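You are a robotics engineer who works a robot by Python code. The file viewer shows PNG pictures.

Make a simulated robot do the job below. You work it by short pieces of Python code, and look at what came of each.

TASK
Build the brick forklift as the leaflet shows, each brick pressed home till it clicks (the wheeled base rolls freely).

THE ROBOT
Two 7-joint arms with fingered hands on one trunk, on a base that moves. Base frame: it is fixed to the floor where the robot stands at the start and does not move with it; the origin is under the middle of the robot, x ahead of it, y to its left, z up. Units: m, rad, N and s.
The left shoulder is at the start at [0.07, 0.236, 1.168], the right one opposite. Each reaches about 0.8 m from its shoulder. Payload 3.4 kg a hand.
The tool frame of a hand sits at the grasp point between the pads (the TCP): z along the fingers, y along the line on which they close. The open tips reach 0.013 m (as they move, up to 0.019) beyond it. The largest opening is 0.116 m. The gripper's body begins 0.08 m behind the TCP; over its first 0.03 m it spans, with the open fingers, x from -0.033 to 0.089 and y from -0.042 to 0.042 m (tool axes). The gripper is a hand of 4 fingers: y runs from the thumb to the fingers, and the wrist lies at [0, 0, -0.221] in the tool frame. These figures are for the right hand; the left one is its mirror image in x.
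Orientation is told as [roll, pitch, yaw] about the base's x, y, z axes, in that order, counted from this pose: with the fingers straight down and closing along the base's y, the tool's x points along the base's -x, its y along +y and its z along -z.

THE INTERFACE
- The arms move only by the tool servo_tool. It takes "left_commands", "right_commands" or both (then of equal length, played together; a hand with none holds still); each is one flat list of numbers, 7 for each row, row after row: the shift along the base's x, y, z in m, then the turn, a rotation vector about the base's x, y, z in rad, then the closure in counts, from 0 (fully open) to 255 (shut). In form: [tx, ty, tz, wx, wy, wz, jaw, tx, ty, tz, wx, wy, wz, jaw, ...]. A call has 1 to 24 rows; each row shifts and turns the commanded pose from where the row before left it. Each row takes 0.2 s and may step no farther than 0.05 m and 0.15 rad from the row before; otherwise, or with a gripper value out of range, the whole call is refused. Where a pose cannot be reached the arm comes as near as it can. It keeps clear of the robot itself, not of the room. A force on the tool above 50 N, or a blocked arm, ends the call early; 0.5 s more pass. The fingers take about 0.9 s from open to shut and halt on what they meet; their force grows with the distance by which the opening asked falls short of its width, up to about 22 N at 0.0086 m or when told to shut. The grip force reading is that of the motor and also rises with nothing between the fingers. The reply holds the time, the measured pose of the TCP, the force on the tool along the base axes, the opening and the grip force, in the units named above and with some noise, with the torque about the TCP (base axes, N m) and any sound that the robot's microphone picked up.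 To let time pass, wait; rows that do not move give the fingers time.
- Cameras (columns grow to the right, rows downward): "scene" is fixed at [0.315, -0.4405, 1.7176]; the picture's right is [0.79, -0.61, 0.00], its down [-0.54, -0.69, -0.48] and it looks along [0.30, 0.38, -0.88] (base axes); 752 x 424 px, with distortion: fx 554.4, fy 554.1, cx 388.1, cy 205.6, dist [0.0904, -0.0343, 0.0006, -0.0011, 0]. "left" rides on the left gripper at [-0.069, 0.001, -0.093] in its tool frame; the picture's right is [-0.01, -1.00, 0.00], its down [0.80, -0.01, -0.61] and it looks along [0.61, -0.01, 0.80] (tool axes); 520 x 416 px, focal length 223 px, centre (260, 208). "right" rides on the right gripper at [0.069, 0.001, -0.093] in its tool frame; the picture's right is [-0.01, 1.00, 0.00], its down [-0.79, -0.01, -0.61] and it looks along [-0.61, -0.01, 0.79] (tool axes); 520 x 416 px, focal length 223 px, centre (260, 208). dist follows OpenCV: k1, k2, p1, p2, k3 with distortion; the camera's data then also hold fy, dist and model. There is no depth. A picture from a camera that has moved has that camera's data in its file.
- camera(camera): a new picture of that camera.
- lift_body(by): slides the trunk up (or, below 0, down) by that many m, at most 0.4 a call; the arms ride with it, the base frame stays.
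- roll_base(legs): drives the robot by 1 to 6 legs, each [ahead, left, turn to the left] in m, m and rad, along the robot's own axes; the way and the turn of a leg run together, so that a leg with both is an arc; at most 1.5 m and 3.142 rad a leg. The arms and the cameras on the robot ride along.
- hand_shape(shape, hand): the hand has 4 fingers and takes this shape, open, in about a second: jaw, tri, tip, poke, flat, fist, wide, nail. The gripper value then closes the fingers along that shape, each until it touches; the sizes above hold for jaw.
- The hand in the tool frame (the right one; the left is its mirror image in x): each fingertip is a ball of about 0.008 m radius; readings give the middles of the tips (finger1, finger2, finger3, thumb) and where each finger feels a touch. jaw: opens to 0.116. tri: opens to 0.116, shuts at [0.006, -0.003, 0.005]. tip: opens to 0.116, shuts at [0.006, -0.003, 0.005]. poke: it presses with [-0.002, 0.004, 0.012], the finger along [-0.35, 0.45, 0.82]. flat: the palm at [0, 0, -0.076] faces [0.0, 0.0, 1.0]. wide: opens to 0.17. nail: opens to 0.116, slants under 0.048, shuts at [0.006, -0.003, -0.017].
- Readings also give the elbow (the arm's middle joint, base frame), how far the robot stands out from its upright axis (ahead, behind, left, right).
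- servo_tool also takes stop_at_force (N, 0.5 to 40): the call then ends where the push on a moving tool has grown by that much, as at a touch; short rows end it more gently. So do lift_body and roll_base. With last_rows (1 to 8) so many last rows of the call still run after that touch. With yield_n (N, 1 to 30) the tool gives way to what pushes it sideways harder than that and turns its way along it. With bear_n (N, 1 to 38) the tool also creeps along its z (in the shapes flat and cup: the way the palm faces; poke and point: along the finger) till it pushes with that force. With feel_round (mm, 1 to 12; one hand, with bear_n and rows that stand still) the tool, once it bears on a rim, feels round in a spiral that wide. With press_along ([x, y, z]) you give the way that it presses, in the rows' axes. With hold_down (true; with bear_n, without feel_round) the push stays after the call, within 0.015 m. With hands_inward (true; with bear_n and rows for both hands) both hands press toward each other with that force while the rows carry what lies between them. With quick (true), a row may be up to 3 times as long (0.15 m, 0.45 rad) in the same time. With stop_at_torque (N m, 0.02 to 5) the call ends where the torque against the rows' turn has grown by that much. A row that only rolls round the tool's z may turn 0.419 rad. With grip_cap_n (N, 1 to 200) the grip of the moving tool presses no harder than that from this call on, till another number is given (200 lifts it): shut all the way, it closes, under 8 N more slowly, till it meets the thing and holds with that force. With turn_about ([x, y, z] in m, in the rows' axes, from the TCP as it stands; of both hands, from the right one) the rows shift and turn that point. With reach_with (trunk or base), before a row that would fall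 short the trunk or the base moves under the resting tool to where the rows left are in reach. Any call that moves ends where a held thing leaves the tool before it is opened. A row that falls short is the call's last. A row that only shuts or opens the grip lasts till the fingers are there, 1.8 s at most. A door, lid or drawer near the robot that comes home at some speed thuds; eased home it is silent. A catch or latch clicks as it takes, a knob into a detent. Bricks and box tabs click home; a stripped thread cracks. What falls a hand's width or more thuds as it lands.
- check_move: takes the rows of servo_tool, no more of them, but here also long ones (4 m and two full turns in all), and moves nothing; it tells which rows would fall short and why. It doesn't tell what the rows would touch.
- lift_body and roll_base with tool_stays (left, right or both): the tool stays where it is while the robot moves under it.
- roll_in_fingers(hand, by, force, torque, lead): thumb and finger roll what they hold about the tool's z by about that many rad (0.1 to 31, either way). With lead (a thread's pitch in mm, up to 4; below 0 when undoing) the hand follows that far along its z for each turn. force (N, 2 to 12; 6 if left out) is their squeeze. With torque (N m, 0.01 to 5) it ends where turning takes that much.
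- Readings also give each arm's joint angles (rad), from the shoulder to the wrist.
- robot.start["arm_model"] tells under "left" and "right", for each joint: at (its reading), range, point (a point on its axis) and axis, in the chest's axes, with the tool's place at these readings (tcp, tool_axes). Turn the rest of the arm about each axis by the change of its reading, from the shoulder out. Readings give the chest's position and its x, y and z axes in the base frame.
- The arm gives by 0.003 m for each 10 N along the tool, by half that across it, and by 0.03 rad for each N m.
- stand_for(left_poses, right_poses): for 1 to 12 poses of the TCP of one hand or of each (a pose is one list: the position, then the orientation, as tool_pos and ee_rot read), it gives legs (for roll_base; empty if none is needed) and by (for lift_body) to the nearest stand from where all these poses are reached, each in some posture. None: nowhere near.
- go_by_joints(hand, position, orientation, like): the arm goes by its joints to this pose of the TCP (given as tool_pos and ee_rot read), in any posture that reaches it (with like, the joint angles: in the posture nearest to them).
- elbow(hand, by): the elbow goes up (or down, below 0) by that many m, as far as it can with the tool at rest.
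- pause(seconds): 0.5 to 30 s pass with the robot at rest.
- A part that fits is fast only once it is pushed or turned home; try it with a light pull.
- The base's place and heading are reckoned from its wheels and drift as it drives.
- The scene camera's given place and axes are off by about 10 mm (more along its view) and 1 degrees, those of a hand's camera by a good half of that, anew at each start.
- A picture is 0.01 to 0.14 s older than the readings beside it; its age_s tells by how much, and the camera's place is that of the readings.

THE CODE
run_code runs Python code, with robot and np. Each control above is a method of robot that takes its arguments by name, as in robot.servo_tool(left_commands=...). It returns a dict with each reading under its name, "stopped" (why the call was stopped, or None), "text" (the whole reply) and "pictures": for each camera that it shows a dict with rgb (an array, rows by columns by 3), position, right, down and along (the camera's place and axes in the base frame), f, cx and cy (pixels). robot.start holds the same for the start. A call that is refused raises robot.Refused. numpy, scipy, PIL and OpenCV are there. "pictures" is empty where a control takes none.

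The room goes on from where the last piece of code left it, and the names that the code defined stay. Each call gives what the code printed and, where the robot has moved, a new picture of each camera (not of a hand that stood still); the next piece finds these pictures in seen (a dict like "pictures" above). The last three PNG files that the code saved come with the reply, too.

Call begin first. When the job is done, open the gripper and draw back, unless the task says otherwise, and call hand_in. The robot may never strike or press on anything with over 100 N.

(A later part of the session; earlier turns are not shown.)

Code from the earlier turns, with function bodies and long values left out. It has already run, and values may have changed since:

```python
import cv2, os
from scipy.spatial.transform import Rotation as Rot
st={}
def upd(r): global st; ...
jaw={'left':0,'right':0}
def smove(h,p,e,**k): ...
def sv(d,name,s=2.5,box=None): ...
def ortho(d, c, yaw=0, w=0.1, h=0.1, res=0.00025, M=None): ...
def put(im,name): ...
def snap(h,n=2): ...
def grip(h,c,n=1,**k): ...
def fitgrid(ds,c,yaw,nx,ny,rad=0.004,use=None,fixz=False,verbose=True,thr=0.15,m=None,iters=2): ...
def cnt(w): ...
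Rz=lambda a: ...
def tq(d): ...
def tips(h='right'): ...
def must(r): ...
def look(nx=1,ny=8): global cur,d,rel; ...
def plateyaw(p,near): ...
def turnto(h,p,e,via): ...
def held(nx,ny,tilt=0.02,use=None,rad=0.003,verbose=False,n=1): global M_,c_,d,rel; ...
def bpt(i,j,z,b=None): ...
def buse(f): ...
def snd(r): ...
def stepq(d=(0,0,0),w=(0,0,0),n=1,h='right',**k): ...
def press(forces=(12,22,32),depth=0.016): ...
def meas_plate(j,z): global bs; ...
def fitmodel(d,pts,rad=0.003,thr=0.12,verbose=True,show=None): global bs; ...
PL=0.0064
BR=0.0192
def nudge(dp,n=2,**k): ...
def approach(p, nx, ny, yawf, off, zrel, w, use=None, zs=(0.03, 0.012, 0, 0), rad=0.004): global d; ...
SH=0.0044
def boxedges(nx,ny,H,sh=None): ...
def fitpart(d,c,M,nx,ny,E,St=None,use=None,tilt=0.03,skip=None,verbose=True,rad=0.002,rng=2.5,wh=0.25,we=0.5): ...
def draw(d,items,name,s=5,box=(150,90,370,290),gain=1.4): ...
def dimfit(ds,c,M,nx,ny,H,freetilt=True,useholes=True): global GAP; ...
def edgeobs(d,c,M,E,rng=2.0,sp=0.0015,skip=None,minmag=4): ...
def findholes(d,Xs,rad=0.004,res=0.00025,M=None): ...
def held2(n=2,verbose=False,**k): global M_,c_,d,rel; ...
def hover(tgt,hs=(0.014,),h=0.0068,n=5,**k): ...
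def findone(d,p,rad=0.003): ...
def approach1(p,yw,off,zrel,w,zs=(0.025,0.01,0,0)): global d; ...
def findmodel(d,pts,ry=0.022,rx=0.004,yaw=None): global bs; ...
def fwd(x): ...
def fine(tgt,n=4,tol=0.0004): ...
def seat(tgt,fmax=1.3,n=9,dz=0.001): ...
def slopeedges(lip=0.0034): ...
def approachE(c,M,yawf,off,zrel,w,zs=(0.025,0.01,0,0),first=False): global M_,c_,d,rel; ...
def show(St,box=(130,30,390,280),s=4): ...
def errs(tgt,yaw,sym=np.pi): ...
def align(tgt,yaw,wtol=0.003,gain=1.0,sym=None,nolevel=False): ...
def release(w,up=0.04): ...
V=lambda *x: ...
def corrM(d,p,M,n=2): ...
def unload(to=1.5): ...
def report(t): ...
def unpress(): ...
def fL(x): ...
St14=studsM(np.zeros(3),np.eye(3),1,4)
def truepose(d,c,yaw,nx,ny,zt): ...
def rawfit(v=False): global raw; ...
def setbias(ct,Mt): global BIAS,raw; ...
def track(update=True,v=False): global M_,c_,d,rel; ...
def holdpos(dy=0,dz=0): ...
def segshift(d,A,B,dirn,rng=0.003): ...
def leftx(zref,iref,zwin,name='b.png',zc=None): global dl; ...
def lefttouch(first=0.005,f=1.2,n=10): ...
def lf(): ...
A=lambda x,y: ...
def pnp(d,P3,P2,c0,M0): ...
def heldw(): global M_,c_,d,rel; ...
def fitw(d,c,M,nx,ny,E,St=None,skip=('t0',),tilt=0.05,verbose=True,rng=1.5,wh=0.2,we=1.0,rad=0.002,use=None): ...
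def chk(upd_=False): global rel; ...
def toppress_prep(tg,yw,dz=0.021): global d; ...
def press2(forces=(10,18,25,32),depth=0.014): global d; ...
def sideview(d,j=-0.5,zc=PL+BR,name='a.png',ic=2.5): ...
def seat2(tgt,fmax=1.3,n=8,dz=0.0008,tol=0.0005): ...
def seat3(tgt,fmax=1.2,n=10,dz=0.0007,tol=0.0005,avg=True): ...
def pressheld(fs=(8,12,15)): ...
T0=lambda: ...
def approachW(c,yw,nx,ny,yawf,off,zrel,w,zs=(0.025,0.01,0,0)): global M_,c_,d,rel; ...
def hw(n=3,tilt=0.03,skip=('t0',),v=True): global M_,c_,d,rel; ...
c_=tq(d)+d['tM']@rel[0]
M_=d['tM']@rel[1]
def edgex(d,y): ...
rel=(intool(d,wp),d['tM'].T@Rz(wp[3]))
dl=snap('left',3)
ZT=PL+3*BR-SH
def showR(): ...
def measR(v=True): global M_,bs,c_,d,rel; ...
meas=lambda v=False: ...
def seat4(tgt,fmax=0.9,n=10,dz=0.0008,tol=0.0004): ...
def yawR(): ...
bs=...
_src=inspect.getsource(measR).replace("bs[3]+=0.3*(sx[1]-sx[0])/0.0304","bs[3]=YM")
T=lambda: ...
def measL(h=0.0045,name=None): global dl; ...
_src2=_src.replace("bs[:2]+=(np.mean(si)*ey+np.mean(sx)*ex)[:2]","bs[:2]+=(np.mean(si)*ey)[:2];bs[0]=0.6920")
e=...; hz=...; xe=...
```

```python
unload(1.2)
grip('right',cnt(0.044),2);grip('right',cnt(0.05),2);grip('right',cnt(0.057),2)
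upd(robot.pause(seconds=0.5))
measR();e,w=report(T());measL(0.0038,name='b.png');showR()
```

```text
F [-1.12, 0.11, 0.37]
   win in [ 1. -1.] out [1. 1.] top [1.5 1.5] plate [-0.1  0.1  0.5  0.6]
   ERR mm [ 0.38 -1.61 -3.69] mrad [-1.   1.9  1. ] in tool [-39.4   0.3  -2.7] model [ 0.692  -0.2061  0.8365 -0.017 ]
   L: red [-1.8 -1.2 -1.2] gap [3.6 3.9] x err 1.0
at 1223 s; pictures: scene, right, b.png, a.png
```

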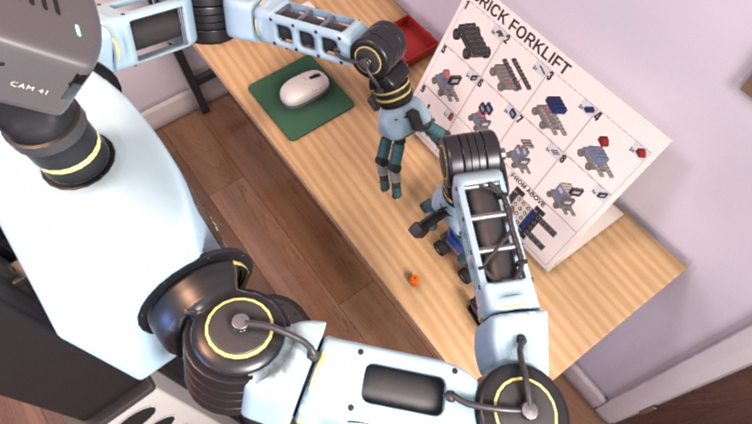

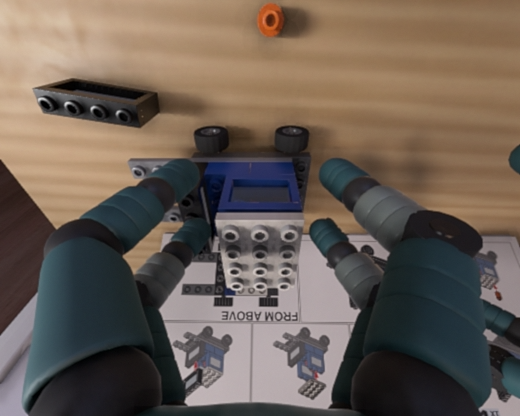

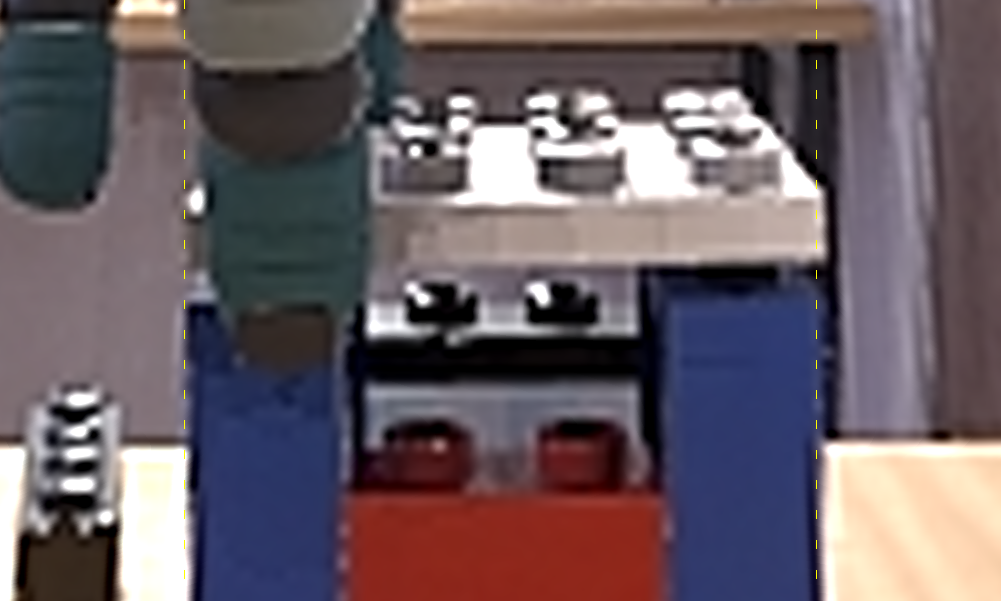

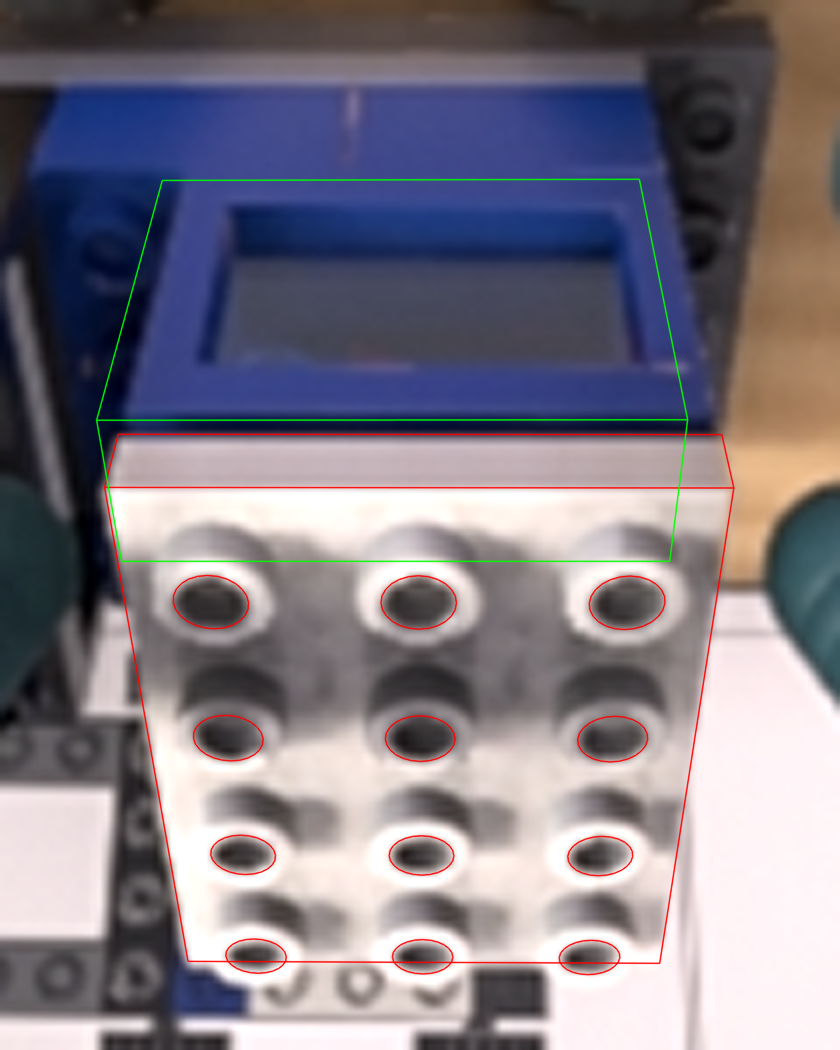

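```python
cp=c_.copy();yp=np.arctan2(M_[1,0],M_[0,0])
must(stepq([0,0,0.03],n=6));upd(robot.pause(seconds=0.5))
d=snap('right',3);wp=fitgrid(d,cp,yp,3,4)
must(stepq([0.04,0,0],n=6));upd(robot.pause(seconds=0.5))
d=snap('right',3);wp=fitgrid(d,wp[:3],wp[3],3,4)
toppress_prep(wp[:3].copy(),wp[3]-np.pi/2)
ty=np.array(st['right_fingertips'])[:,1].mean();print('mid',ty)
if abs(ty)>0.0012: nudge(d['tM']@V(0,-ty*0.8,0))
ck=press2((8,14,20),depth=0.016);print('click',ck)
measL(0.003,name='b.png');d=snap('right');sv(d,'a.png',4,(150,110,370,330))
```

```text
right p=[ 0.6519 -0.1959  0.9377] e=[-0.003 -0.023 -0.024] F=[0.2, 0.1, -0.3] M=[0.01, -0.02, 0.01] w=0.0566 g=0.0 []
fit [ 0.6904 -0.1961  0.9108  1.5518] n [12] rms px 0.09
right p=[ 0.6918 -0.1952  0.9371] e=[-0.004 -0.021 -0.024] F=[0.0, -0.4, 1.1] M=[-0.01, 0.0, 0.0] w=0.0566 g=0.1 []
fit [ 0.6908 -0.1957  0.9102  1.5512] n [12] rms px 0.08
F [0.53 0.31 0.27] M [0.0, 0.01, 0.01] [] []
F [0.2  0.15 0.1 ] M [0.01, -0.02, 0.0] [] []
F [ 0.06 -0.12  0.2 ] M [0.01, 0.01, 0.0] [] []
target in tool [ 0.016   0.3809 20.863 ] right p=[ 0.6913 -0.1964  0.931 ] e=[ 0.     0.001 -0.015] F=[-0.8, -0.3, 0.4] M=[0.01, 0.01, 0.0] w=0.0 g=21.5 tips y [ 6.2  5.6 -4.2 -3.4] z [4.3 4.6 3.7 4.6]
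mid 0.0010500000000000002
STOPPED stopped in row 12 (right hand): the force on the tool changed by as much as was asked; the commanded pose now lies on the row's line, as far along as the tool got
right p=[ 0.6902 -0.1956  0.9237] e=[ 0.     0.001 -0.015] F=[-0.1, 0.4, -0.9] M=[-0.02, -0.01, -0.03] w=0.0 g=21.9 []
right p=[ 0.6909 -0.1967  0.9216] e=[ 0.001  0.001 -0.017] F=[-0.3, -0.9, 7.9] M=[0.0, 0.05, -0.07] w=0.0 g=21.9 ['right_mean force: [-0.1, 0.04, 6.42]']
right p=[ 0.6918 -0.1966  0.9196] e=[ 0.001  0.    -0.017] F=[-0.6, 0.2, 13.6] M=[0.06, 0.07, -0.08] w=0.0 g=22.1 ['right_mean force: [-0.59, 0.18, 11.95]']
right p=[ 0.6919 -0.1953  0.9165] e=[ 0.003 -0.001 -0.018] F=[-1.3, -0.9, 19.8] M=[-0.02, 0.06, -0.09] w=0.0 g=21.6 ['right_mean force: [-0.62, 0.11, 16.52]', 'heard: click']
>> CLICK
click True
   L: red [-1.9 -1.2 -1.7] gap [0.7 0.7] x err 0.8
at 1243 s; pictures: scene, right, b.png, a.png
```

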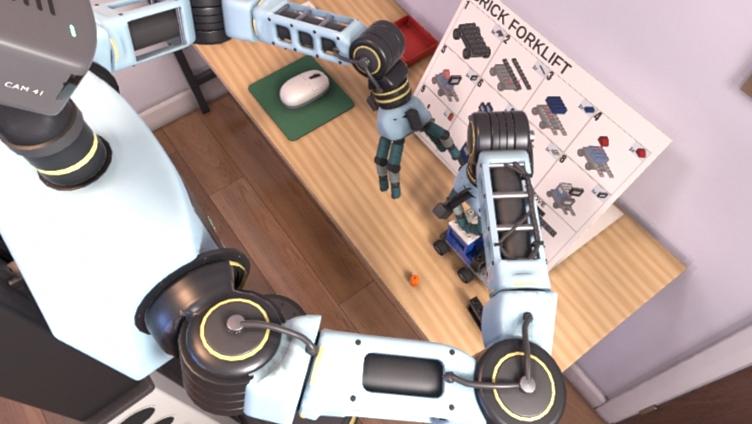

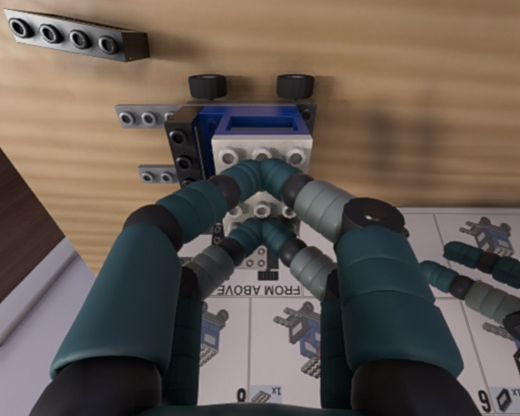

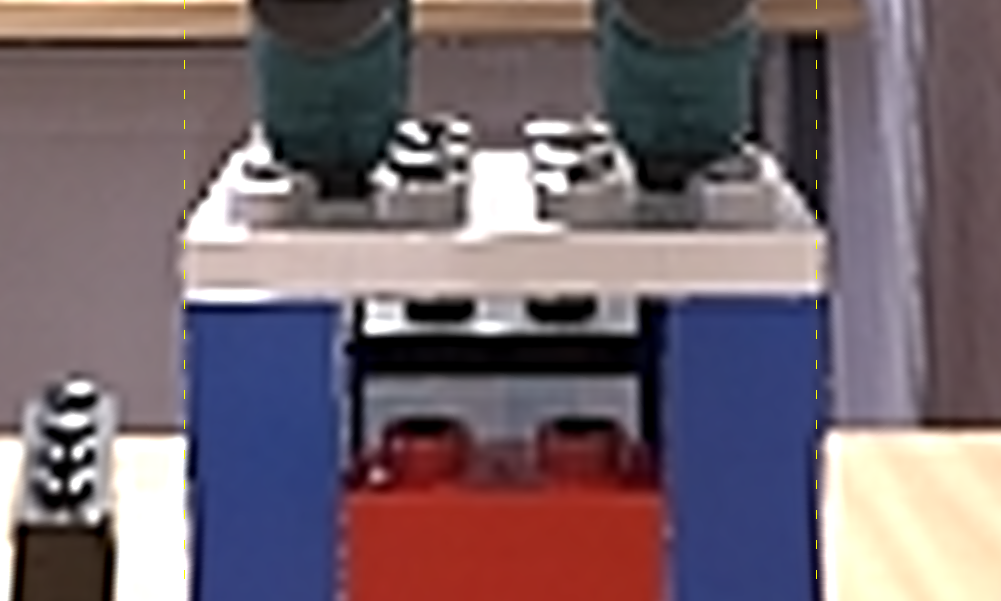

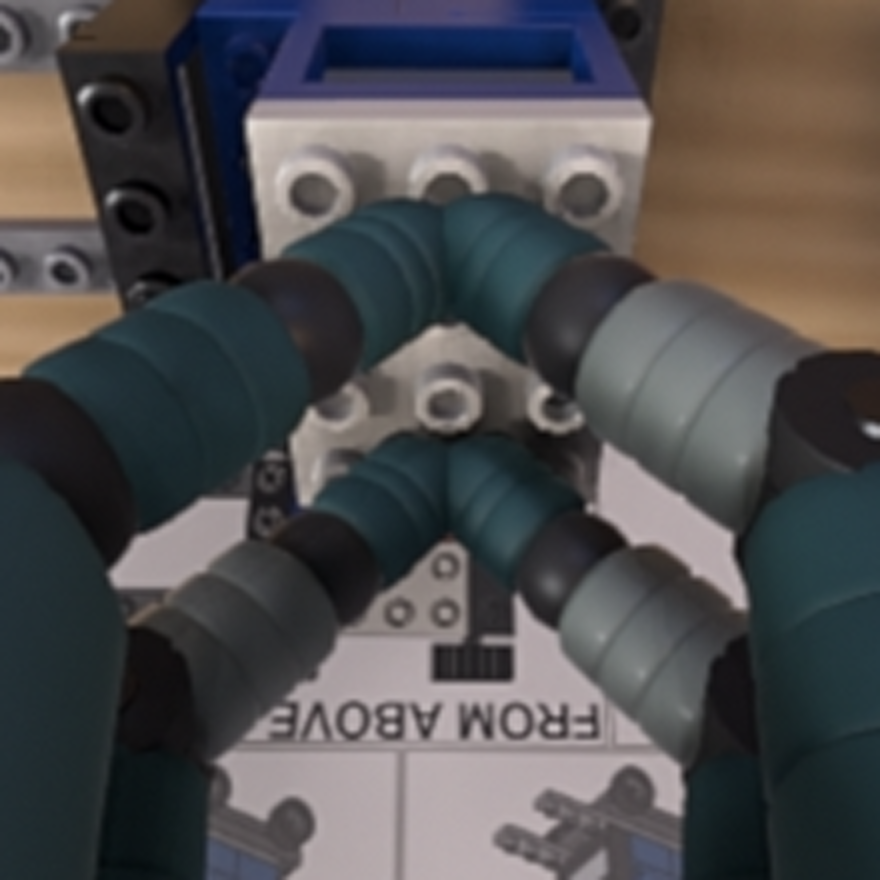

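```python
r=stepq(n=8,bear_n=26);measL(0.001,name='b.png')
unpress()
grip('right',cnt(0.08),3)
must(smove('right',[0.62,-0.197,0.95],[0,-0.1,0]))
must(smove('right',[0.612,-0.197,0.885],[0,-0.15,0]));upd(robot.pause(seconds=0.5))
d=snap('right',4)
MS=[(4,j,PL+BR) for j in range(2)]+[(0,j,0) for j in range(2)]+[(5,j,PL+2*BR) for j in range(3)]+[(i,0,2*PL+3*BR) for i in (1,2,3)]
findmodel(d,MS,ry=0.006,rx=0.004)
sideview(d,zc=PL+2*BR-0.005)
measL(0.001,name='c.png')
```

```text
right p=[ 0.6919 -0.195   0.9161] e=[ 0.004 -0.003 -0.02 ] F=[-1.3, 0.2, 27.1] M=[0.03, 0.11, -0.08] w=0.0 g=21.7 ['right_mean force: [-0.74, -0.05, 24.34]']
   L: red [-1.4 -0.6 -1.9] gap [1.7 1.9] x err 0.2
right p=[ 0.6906 -0.1965  0.9162] e=[ 0.002  0.003 -0.016] F=[0.7, 0.0, 3.6] M=[-0.02, 0.04, -0.01] w=0.0 g=22.0 []
right p=[ 0.6901 -0.1972  0.9412] e=[ 0.     0.003 -0.014] F=[0.1, 0.8, 0.0] M=[-0.01, 0.0, -0.03] w=0.0 g=21.7 []
right p=[ 0.6198 -0.1985  0.9493] e=[-0.004 -0.102 -0.005] F=[-0.1, 0.5, 0.6] M=[0.0, -0.02, 0.01] w=0.0783 g=0.1 []
right p=[ 0.612  -0.194   0.8844] e=[ 0.004 -0.15   0.005] F=[-0.5, 0.0, 0.6] M=[0.0, 0.03, 0.02] w=0.0783 g=0.0 []
   shift [-1.2  4.4] score 0.38462296 next 0.039483648
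   model [ 0.6896 -0.2015  0.8371 -0.0127] n 7 / 10 rms 0.22
   L: red [0.9 0.8 0.8] gap [-1.2 -0.5] x err 0.4
at 1253 s; pictures: scene, right, b.png, a.png, c.png
```

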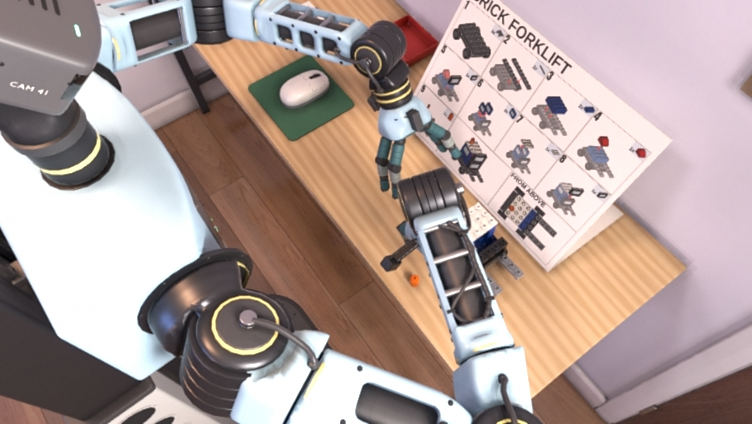

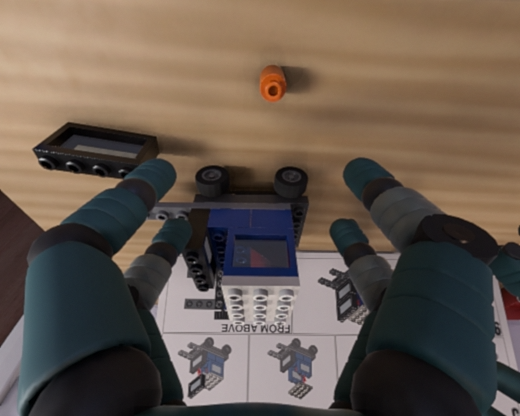

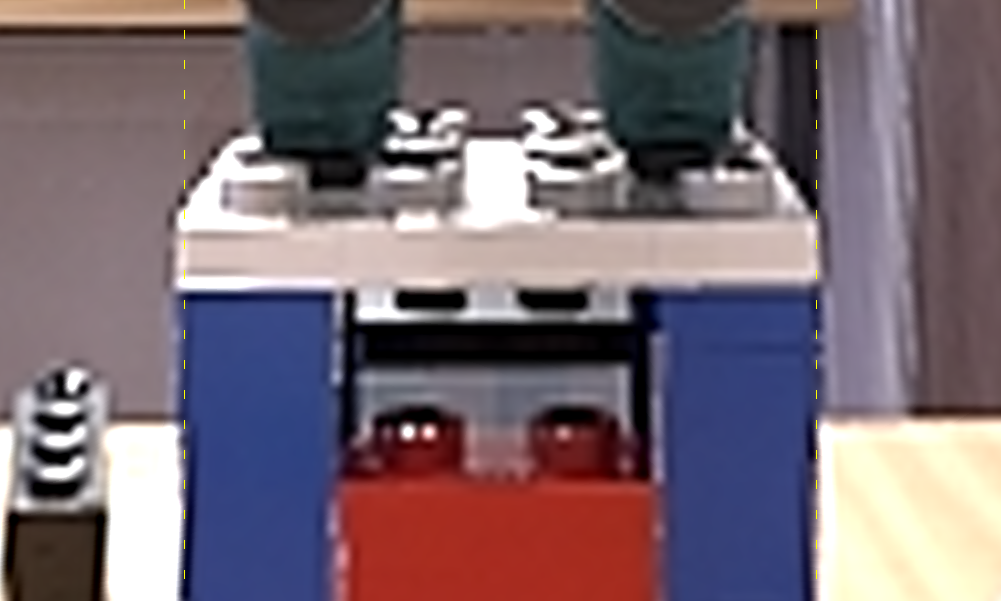

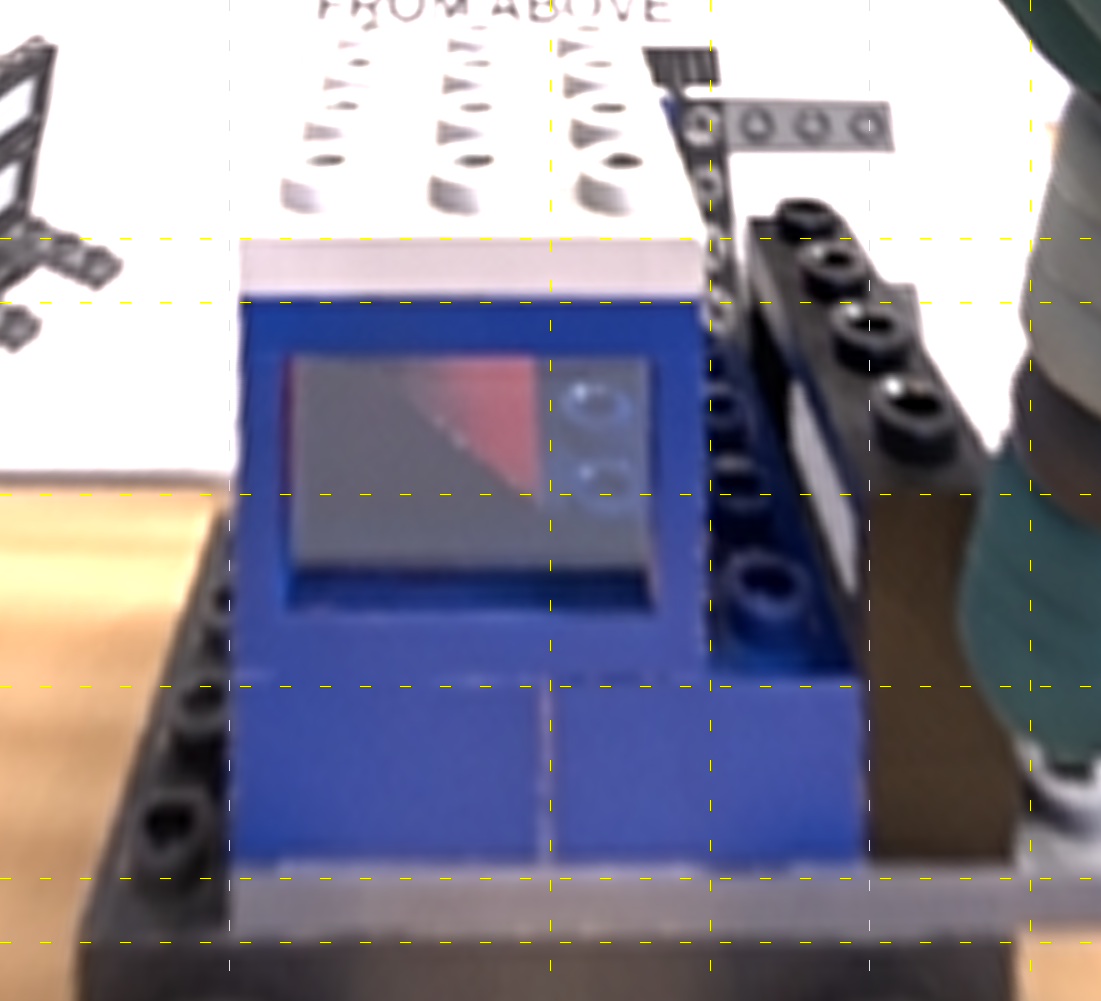

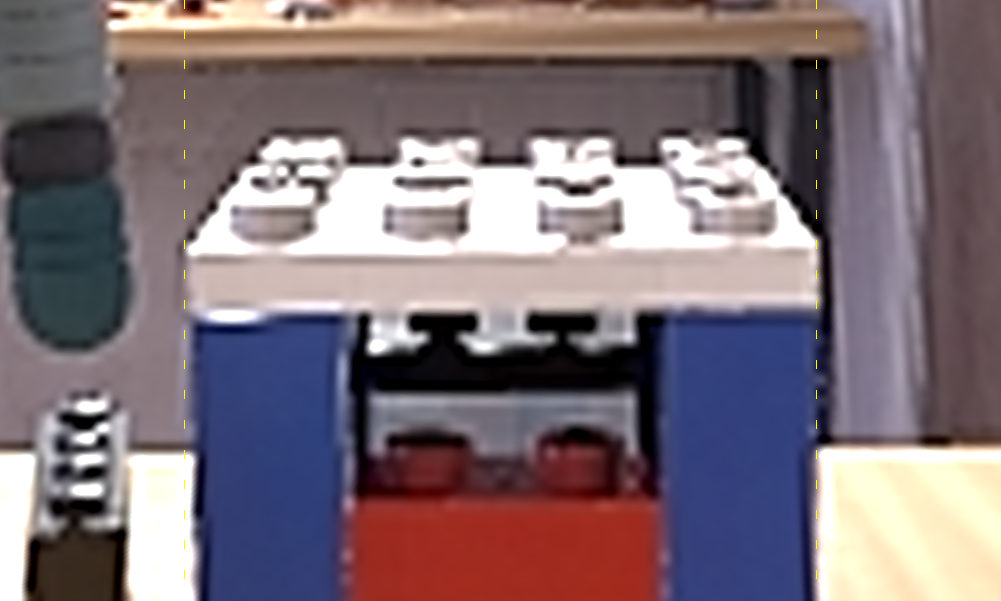

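```python
must(smove('right',[0.612,-0.2,0.95],[0,0,0]))
jaw['right']=cnt(0.028)
must(smove('right',[0.617,-0.309,0.95],[0,0,1.393]))
must(smove('right',[0.617,-0.309,0.895],[0,0,1.393]));upd(robot.pause(seconds=0.5))
d=snap('right',4)
PART=dict(nx=1,ny=4,E=boxedges(1,4,2*BR),wh=0.3,we=0.4,tilt=0.03,skip=('t2','t0'));HB=2*BR+SH
k2=fitgrid(d,[0.6172,-0.309,0.8428],-0.178,1,4,rad=0.004)
draw(d,[(k2[:3],Rz(k2[3]),PART['E'],St14,(255,255,0))],'a.png',5,(170,90,350,290),gain=2)
```

```text
right p=[ 0.6123 -0.2011  0.9496] e=[ 0.    -0.005 -0.001] F=[-0.4, 0.5, 0.3] M=[0.0, -0.02, 0.02] w=0.0783 g=0.0 []
right p=[ 0.6173 -0.3098  0.9501] e=[-0.006  0.003  1.387] F=[0.3, 0.0, 0.5] M=[-0.01, 0.01, 0.01] w=0.0269 g=0.0 []
right p=[ 0.6167 -0.3094  0.895 ] e=[0.003 0.    1.4  ] F=[0.2, 0.0, 0.8] M=[0.01, -0.02, 0.0] w=0.0269 g=0.0 []
fit [ 0.6181 -0.3073  0.8412 -0.181 ] n [4] rms px 0.07
at 1258 s; pictures: scene, right, a.png
```

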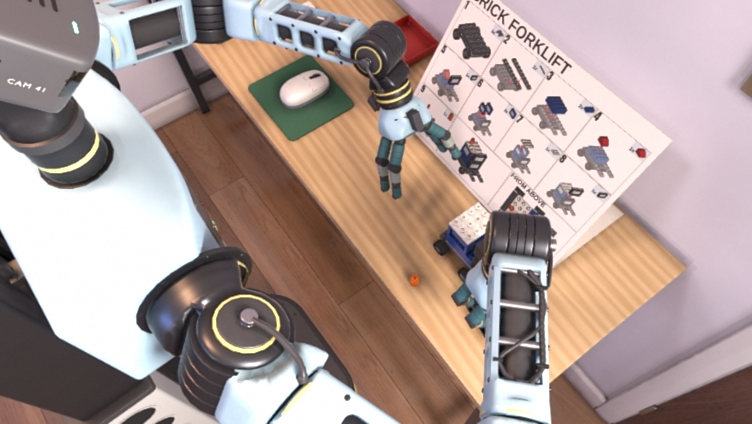

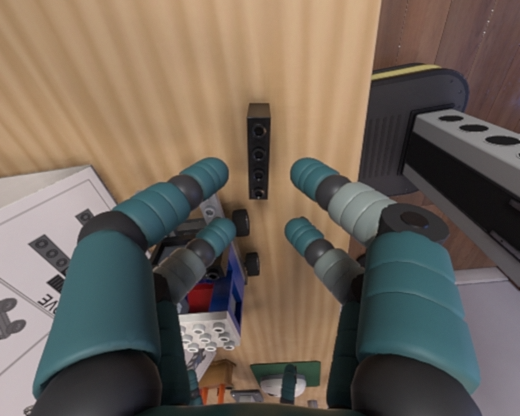

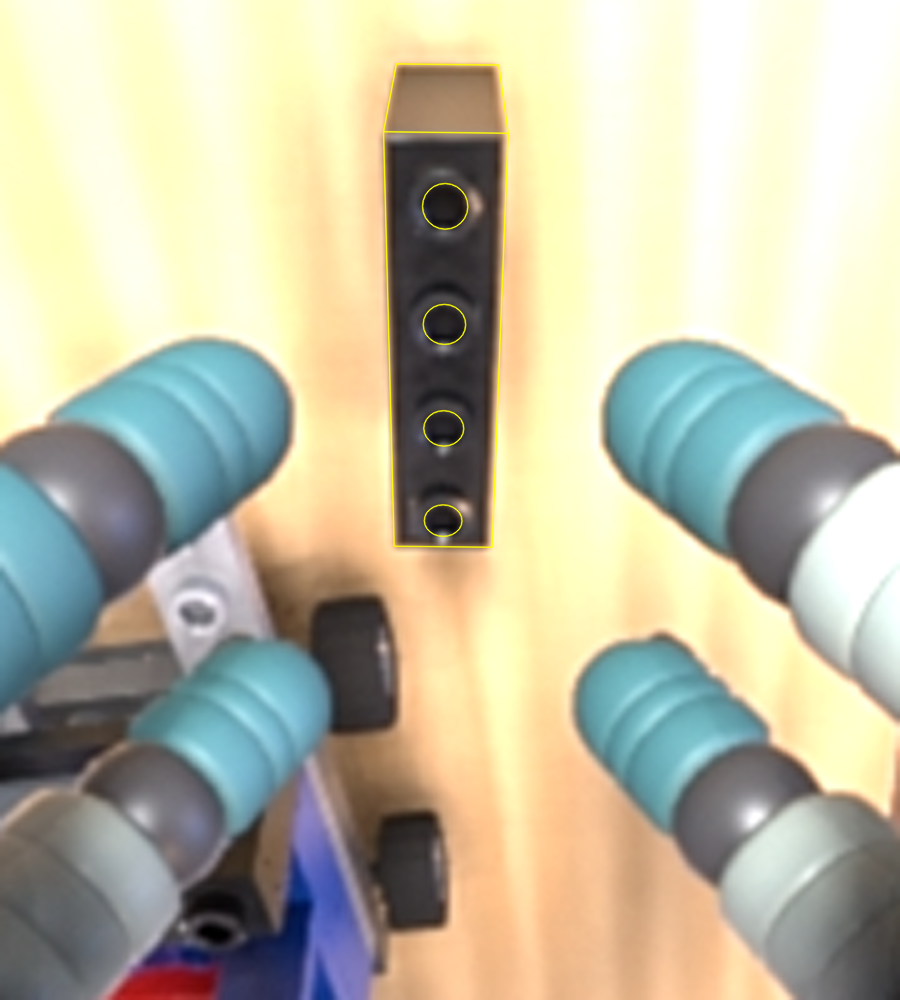

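```python
c0=k2[:3].copy();c0[2]=0.8425
approachW(c0,k2[3]+np.pi,1,4,lambda y:(y%(2*np.pi))-np.pi/2,0.0,-0.0036,0.026,zs=(0.03,0.012,0))
x_=fitgrid(d,c_,np.arctan2(M_[1,0],M_[0,0]),1,4,rad=0.002)
draw(d,[(c_,M_,PART['E'],St14,(255,255,0))],'a.png',5,(170,90,350,290),gain=2)
```

```text
holes 4 0.16 dw -0.07 {'b2': -0.42, 't1': 0.18, 't2': 1.43, 't3': -0.16, 'v1': 0.16, 'v2': 0.15} in tool [ 0.63 -0.81 28.29] [   0.6    0.6 2958.7]
       [ 0.6175 -0.3068  0.8413] [-0.6, -0.4, -0.1]
   holes 4 0.21 dw -0.08 {'b2': -0.22, 't1': 0.11, 't2': 1.0, 't3': -0.21, 'v1': 0.1, 'v2': 0.0} in tool [0.09 0.74 9.07] [  -0.1    0.3 2959.6]
       [ 0.6181 -0.3076  0.8414] [-0.2, 0.3, -0.2]
   holes 4 0.17 dw -0.16 {'b2': 0.17, 't1': 0.07, 't3': -0.27, 'v1': 0.14, 'v2': -0.07} in tool [-0.26 -0.09 -4.55] [  -1.1    0.3 2959.6]
       [ 0.618  -0.3079  0.8424] [-0.5, 0.1, 0.2]
F [ 0.15 -0.01 -0.07] M [0.03, 0.02, 0.0] [] []
   holes 4 0.25 dw -0.17 {'b2': 0.21, 't1': 0.03, 't3': -0.21, 'v1': 0.11, 'v2': -0.07} in tool [ 0.4  -0.05 -5.07] [  -1.7    0.2 2959.3]
F [-0.15 -0.05 -0.08] M [0.02, 0.0, 0.02] [] []
   holes 4 0.19 dw -0.1 {'b2': -0.44, 't1': 0.06, 't2': 1.51, 't3': -0.17, 'v1': 0.2, 'v2': 0.06} in tool [-0.25  0.16 -3.2 ] [   0.5    0.5 2957.2]
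fit [ 0.6182 -0.3078  0.8438  2.9557] n [4] rms px 0.08
at 1265 s; pictures: scene, right, a.png
```

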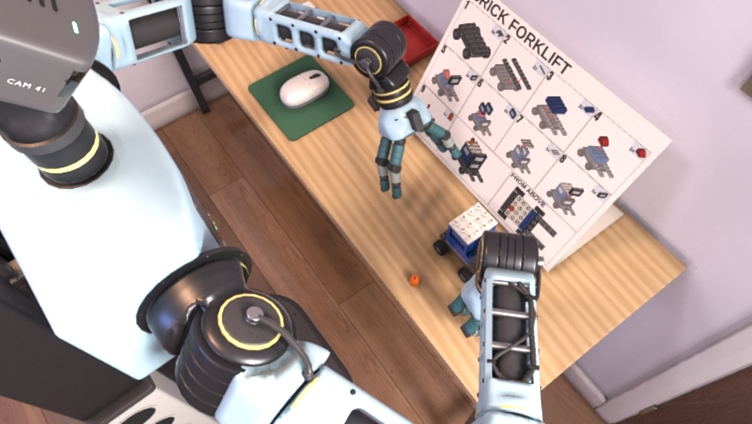

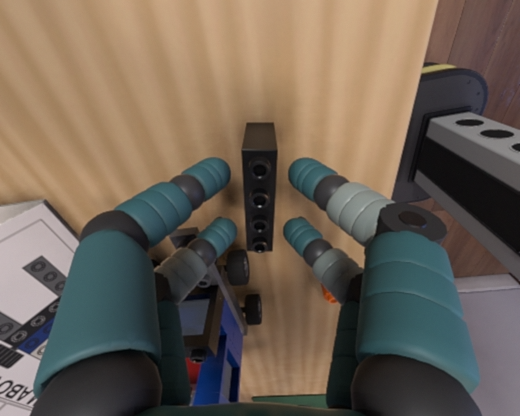

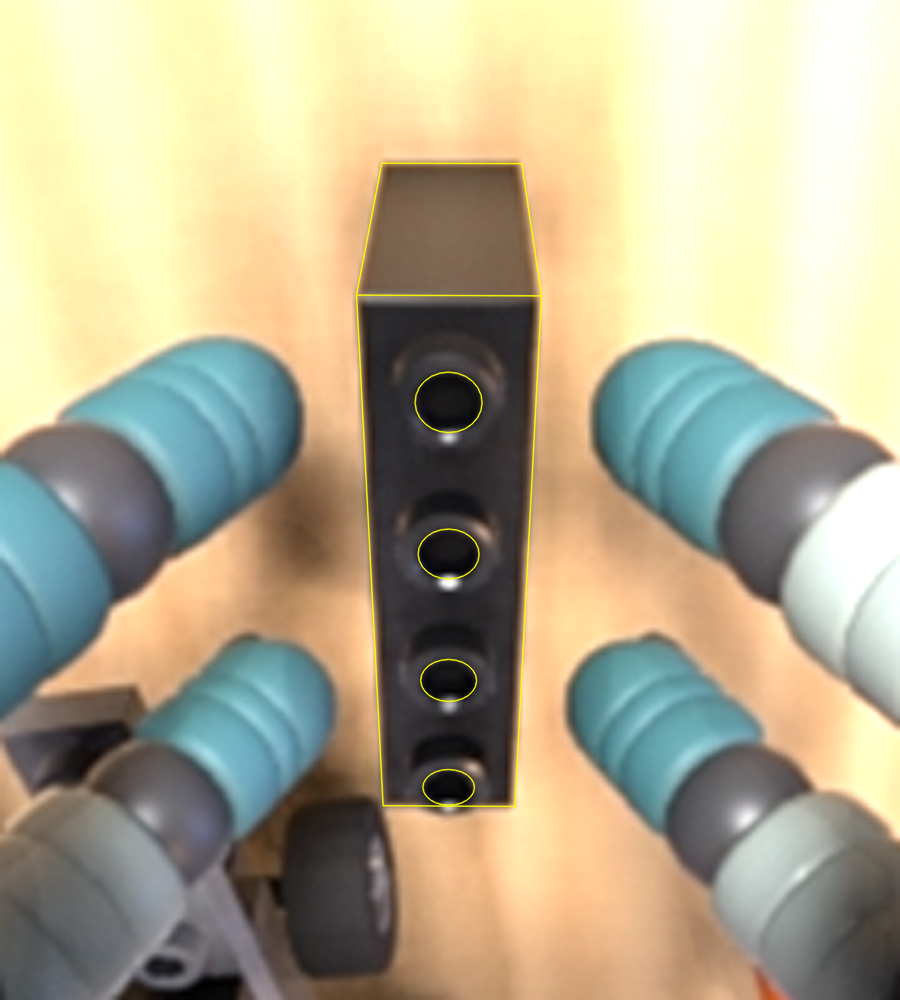

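```python
SK=('t0','t2')
hw(tilt=0.002,skip=SK);hw(tilt=0.03,skip=SK);print(c_)
jaw['right']=255
stepq(n=8,grip_cap_n=4);hw(skip=SK)
stepq(n=4,grip_cap_n=200);hw(skip=SK);print(tips())
must(stepq([-0.002,0,0.02],n=5));hw(skip=SK)
print(Rot.from_matrix(rel[1]).as_euler('xyz'));relA=rel
draw(d,[(c_,M_,PART['E'],St14,(255,255,0))],'a.png',5,(170,90,350,290),gain=2)
```

```text
holes 4 0.09 dw -0.16 {'b2': 0.02, 't1': 0.03, 't3': -0.24, 'v1': 0.22, 'v2': -0.01} in tool [ 0.17  0.18 -3.68] [  -0.5    1.4 2957. ]
   holes 4 0.08 dw -0.16 {'b2': -0.06, 't1': 0.02, 't3': -0.22, 'v1': 0.11, 'v2': -0.09} in tool [ 0.18  0.19 -3.68] [  -2.1    4.7 2956.5]
[ 0.6182 -0.3077  0.8437]
right p=[ 0.618  -0.3084  0.8406] e=[-0.002  0.002  1.388] F=[-0.7, 0.8, 0.4] M=[-0.02, -0.02, -0.01] w=0.0118 g=4.2 ['right_mean force: [-0.04, -0.06, 0.27]']
   holes 4 0.14 dw -0.18 {'b2': -0.1, 't1': 0.1, 't3': -0.2, 'v1': 0.06, 'v2': -0.06} in tool [ 0.15  0.44 -4.42] [   5.7   -0.5 2937.3]
right p=[ 0.618  -0.3085  0.8406] e=[-0.002  0.002  1.388] F=[-0.2, 0.1, -0.3] M=[-0.02, 0.0, 0.02] w=0.0119 g=22.4 ['right_mean force: [0.28, 0.3, -0.25]']
   holes 4 0.12 dw -0.19 {'b2': -0.02, 't1': 0.11, 't3': -0.17, 'v1': 0.04, 'v2': -0.05} in tool [ 0.19  1.08 -5.03] [  -3.    30.1 2935. ]
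tips y [ 13.6  13.2 -12.8 -10.9] z [4.  3.7 3.8 4.5]
right p=[ 0.6157 -0.308   0.8588] e=[-0.002  0.002  1.388] F=[-0.1, 0.1, -0.2] M=[0.0, -0.01, -0.01] w=0.0119 g=21.7 []
   holes 4 0.12 dw -0.17 {'b2': -0.02, 't1': 0.11, 't3': -0.24, 'v1': 0.06, 'v2': -0.09} in tool [ 0.16  1.08 -4.99] [  -2.6   30.5 2934.9]
[ 3.137  -0.0284  1.5947]
at 1270 s; pictures: scene, right, a.png
```

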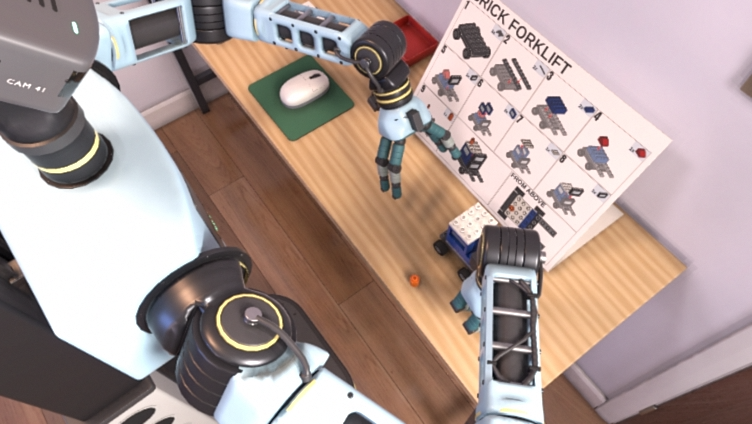

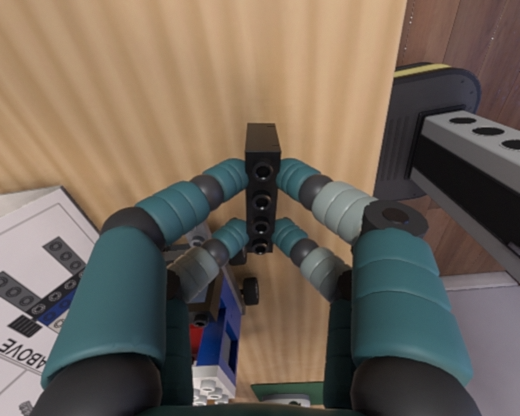

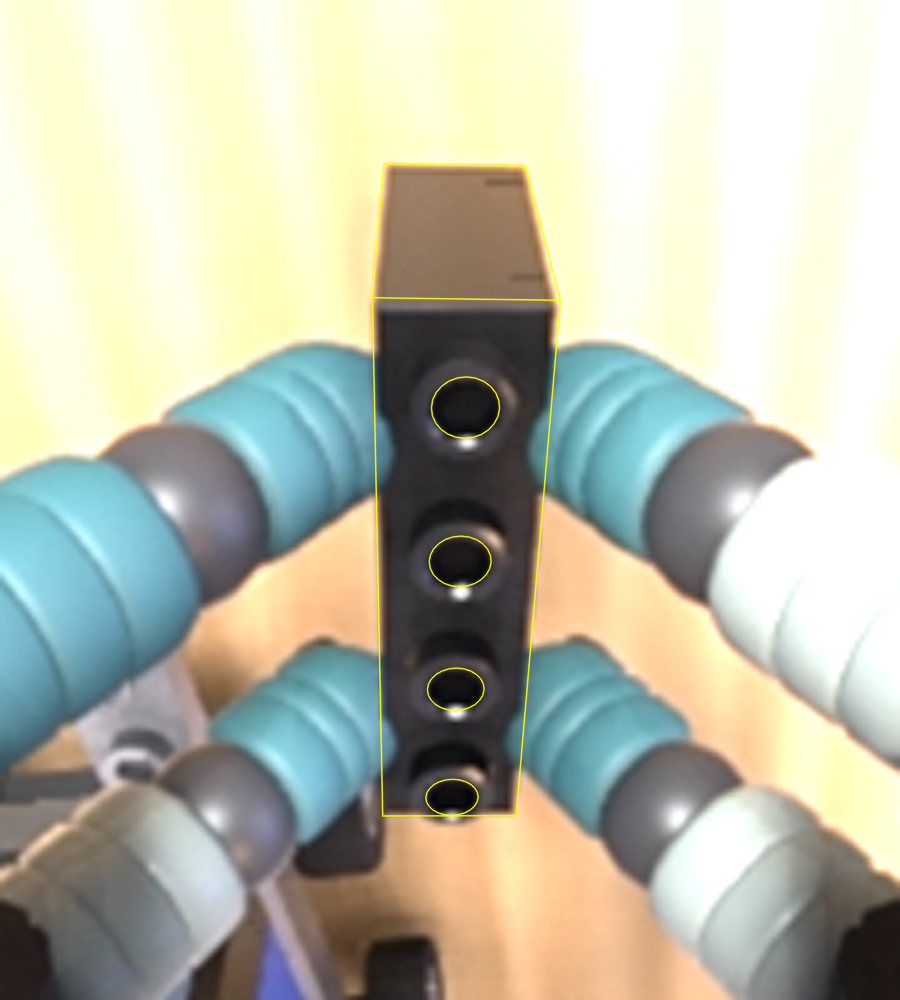

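```python
T=lambda:bpt(5,1.5,PL+4*BR);YOFF=np.pi/2;t=T()
must(smove('right',[0.617,-0.309,0.965],[0,0,1.39]))
must(smove('right',[0.66,-0.29,0.965],[0,0,0.01]))
must(smove('right',[t[0],t[1]-0.002,0.96],[0,0,0.01]))
must(smove('right',[t[0],t[1]-0.002,0.945],[0,0,0.01]));upd(robot.pause(seconds=0.5))
hw(skip=SK)
MP=[(i,0,PL) for i in (6,7,8)]+[(1,0,2*PL+3*BR),(2,0,2*PL+3*BR),(3,0,2*PL+3*BR),(1,1,2*PL+3*BR),(7,3,PL),(8,3,PL)]
findmodel(d,MP,ry=0.006,rx=0.004);report(T())
EK=PART['E']
def showK(box=(170,60,370,290)): draw(d,[(c_,M_,EK,St14,(255,255,0)),(bpt(5,1.5,PL+2*BR),Rz(bs[3]+np.pi/2),EK,[],(255,0,0)),(np.zeros(3),np.eye(3),[],[bpt(*p) for p in MP],(0,255,0))],'a.png',5,box,gain=1.8)
showK()
dl=snap('left',3);sv(dl,'b.png',6,(190,170,330,330))
```

```text
right p=[ 0.6167 -0.3066  0.9669] e=[ 0.    -0.004  1.389] F=[0.0, -0.6, 0.6] M=[0.02, 0.01, 0.02] w=0.0118 g=21.8 ['right_touch: [[0.0198, 0.0087, 0.0041], [-0.0178, 0.0078, 0.0037], [-0.0194, -0.0078, 0.0039], [0.0191, -0.0068, 0.0041]]']
right p=[ 0.6601 -0.2925  0.9632] e=[0.    0.003 0.011] F=[-0.3, 0.2, 0.1] M=[-0.01, -0.01, -0.01] w=0.0118 g=22.2 ['right_touch: [[0.0194, 0.009, 0.0046], [-0.018, 0.0081, 0.004], [-0.0196, -0.0081, 0.0041], [0.0199, -0.0071, 0.0045]]']
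right p=[ 0.6868 -0.2439  0.9605] e=[-0.002 -0.001  0.012] F=[-0.4, 1.3, -0.6] M=[0.03, 0.0, 0.01] w=0.0118 g=22.5 ['right_touch: [[0.0188, 0.0078, 0.0048], [-0.0179, 0.0077, 0.0035], [-0.0191, -0.0082, 0.0035], [0.0189, -0.007, 0.0041]]']
right p=[ 0.6924 -0.2439  0.9437] e=[-0.002 -0.001  0.012] F=[0.0, -0.8, 0.5] M=[-0.01, -0.01, -0.02] w=0.0118 g=21.9 ['right_touch: [[0.0193, 0.0083, 0.0044], [-0.0182, 0.0076, 0.0036], [-0.0201, -0.0082, 0.0044], [0.0193, -0.0061, 0.0037]]']
   holes 4 0.2 dw -0.14 {'b2': -0.03, 't1': -0.02, 't3': 0.23, 'v1': -0.05, 'v2': 0.06} in tool [ 0.22  0.51 -5.4 ] [  -4.3    7.1 1565.3]
   shift [ 1.2 -1.2] score 0.36555645 next 0.11686015
   model [ 0.6908 -0.2027  0.8367 -0.0214] n 9 / 9 rms 0.21
   ERR mm [ -1.7    0.74 -29.82] mrad [  7.1   4.2 -15.9] in tool [ 0.2  0.5 -5.4] model [ 0.6908 -0.2027  0.8367 -0.0214]
at 1276 s; pictures: scene, right, a.png, b.png
```

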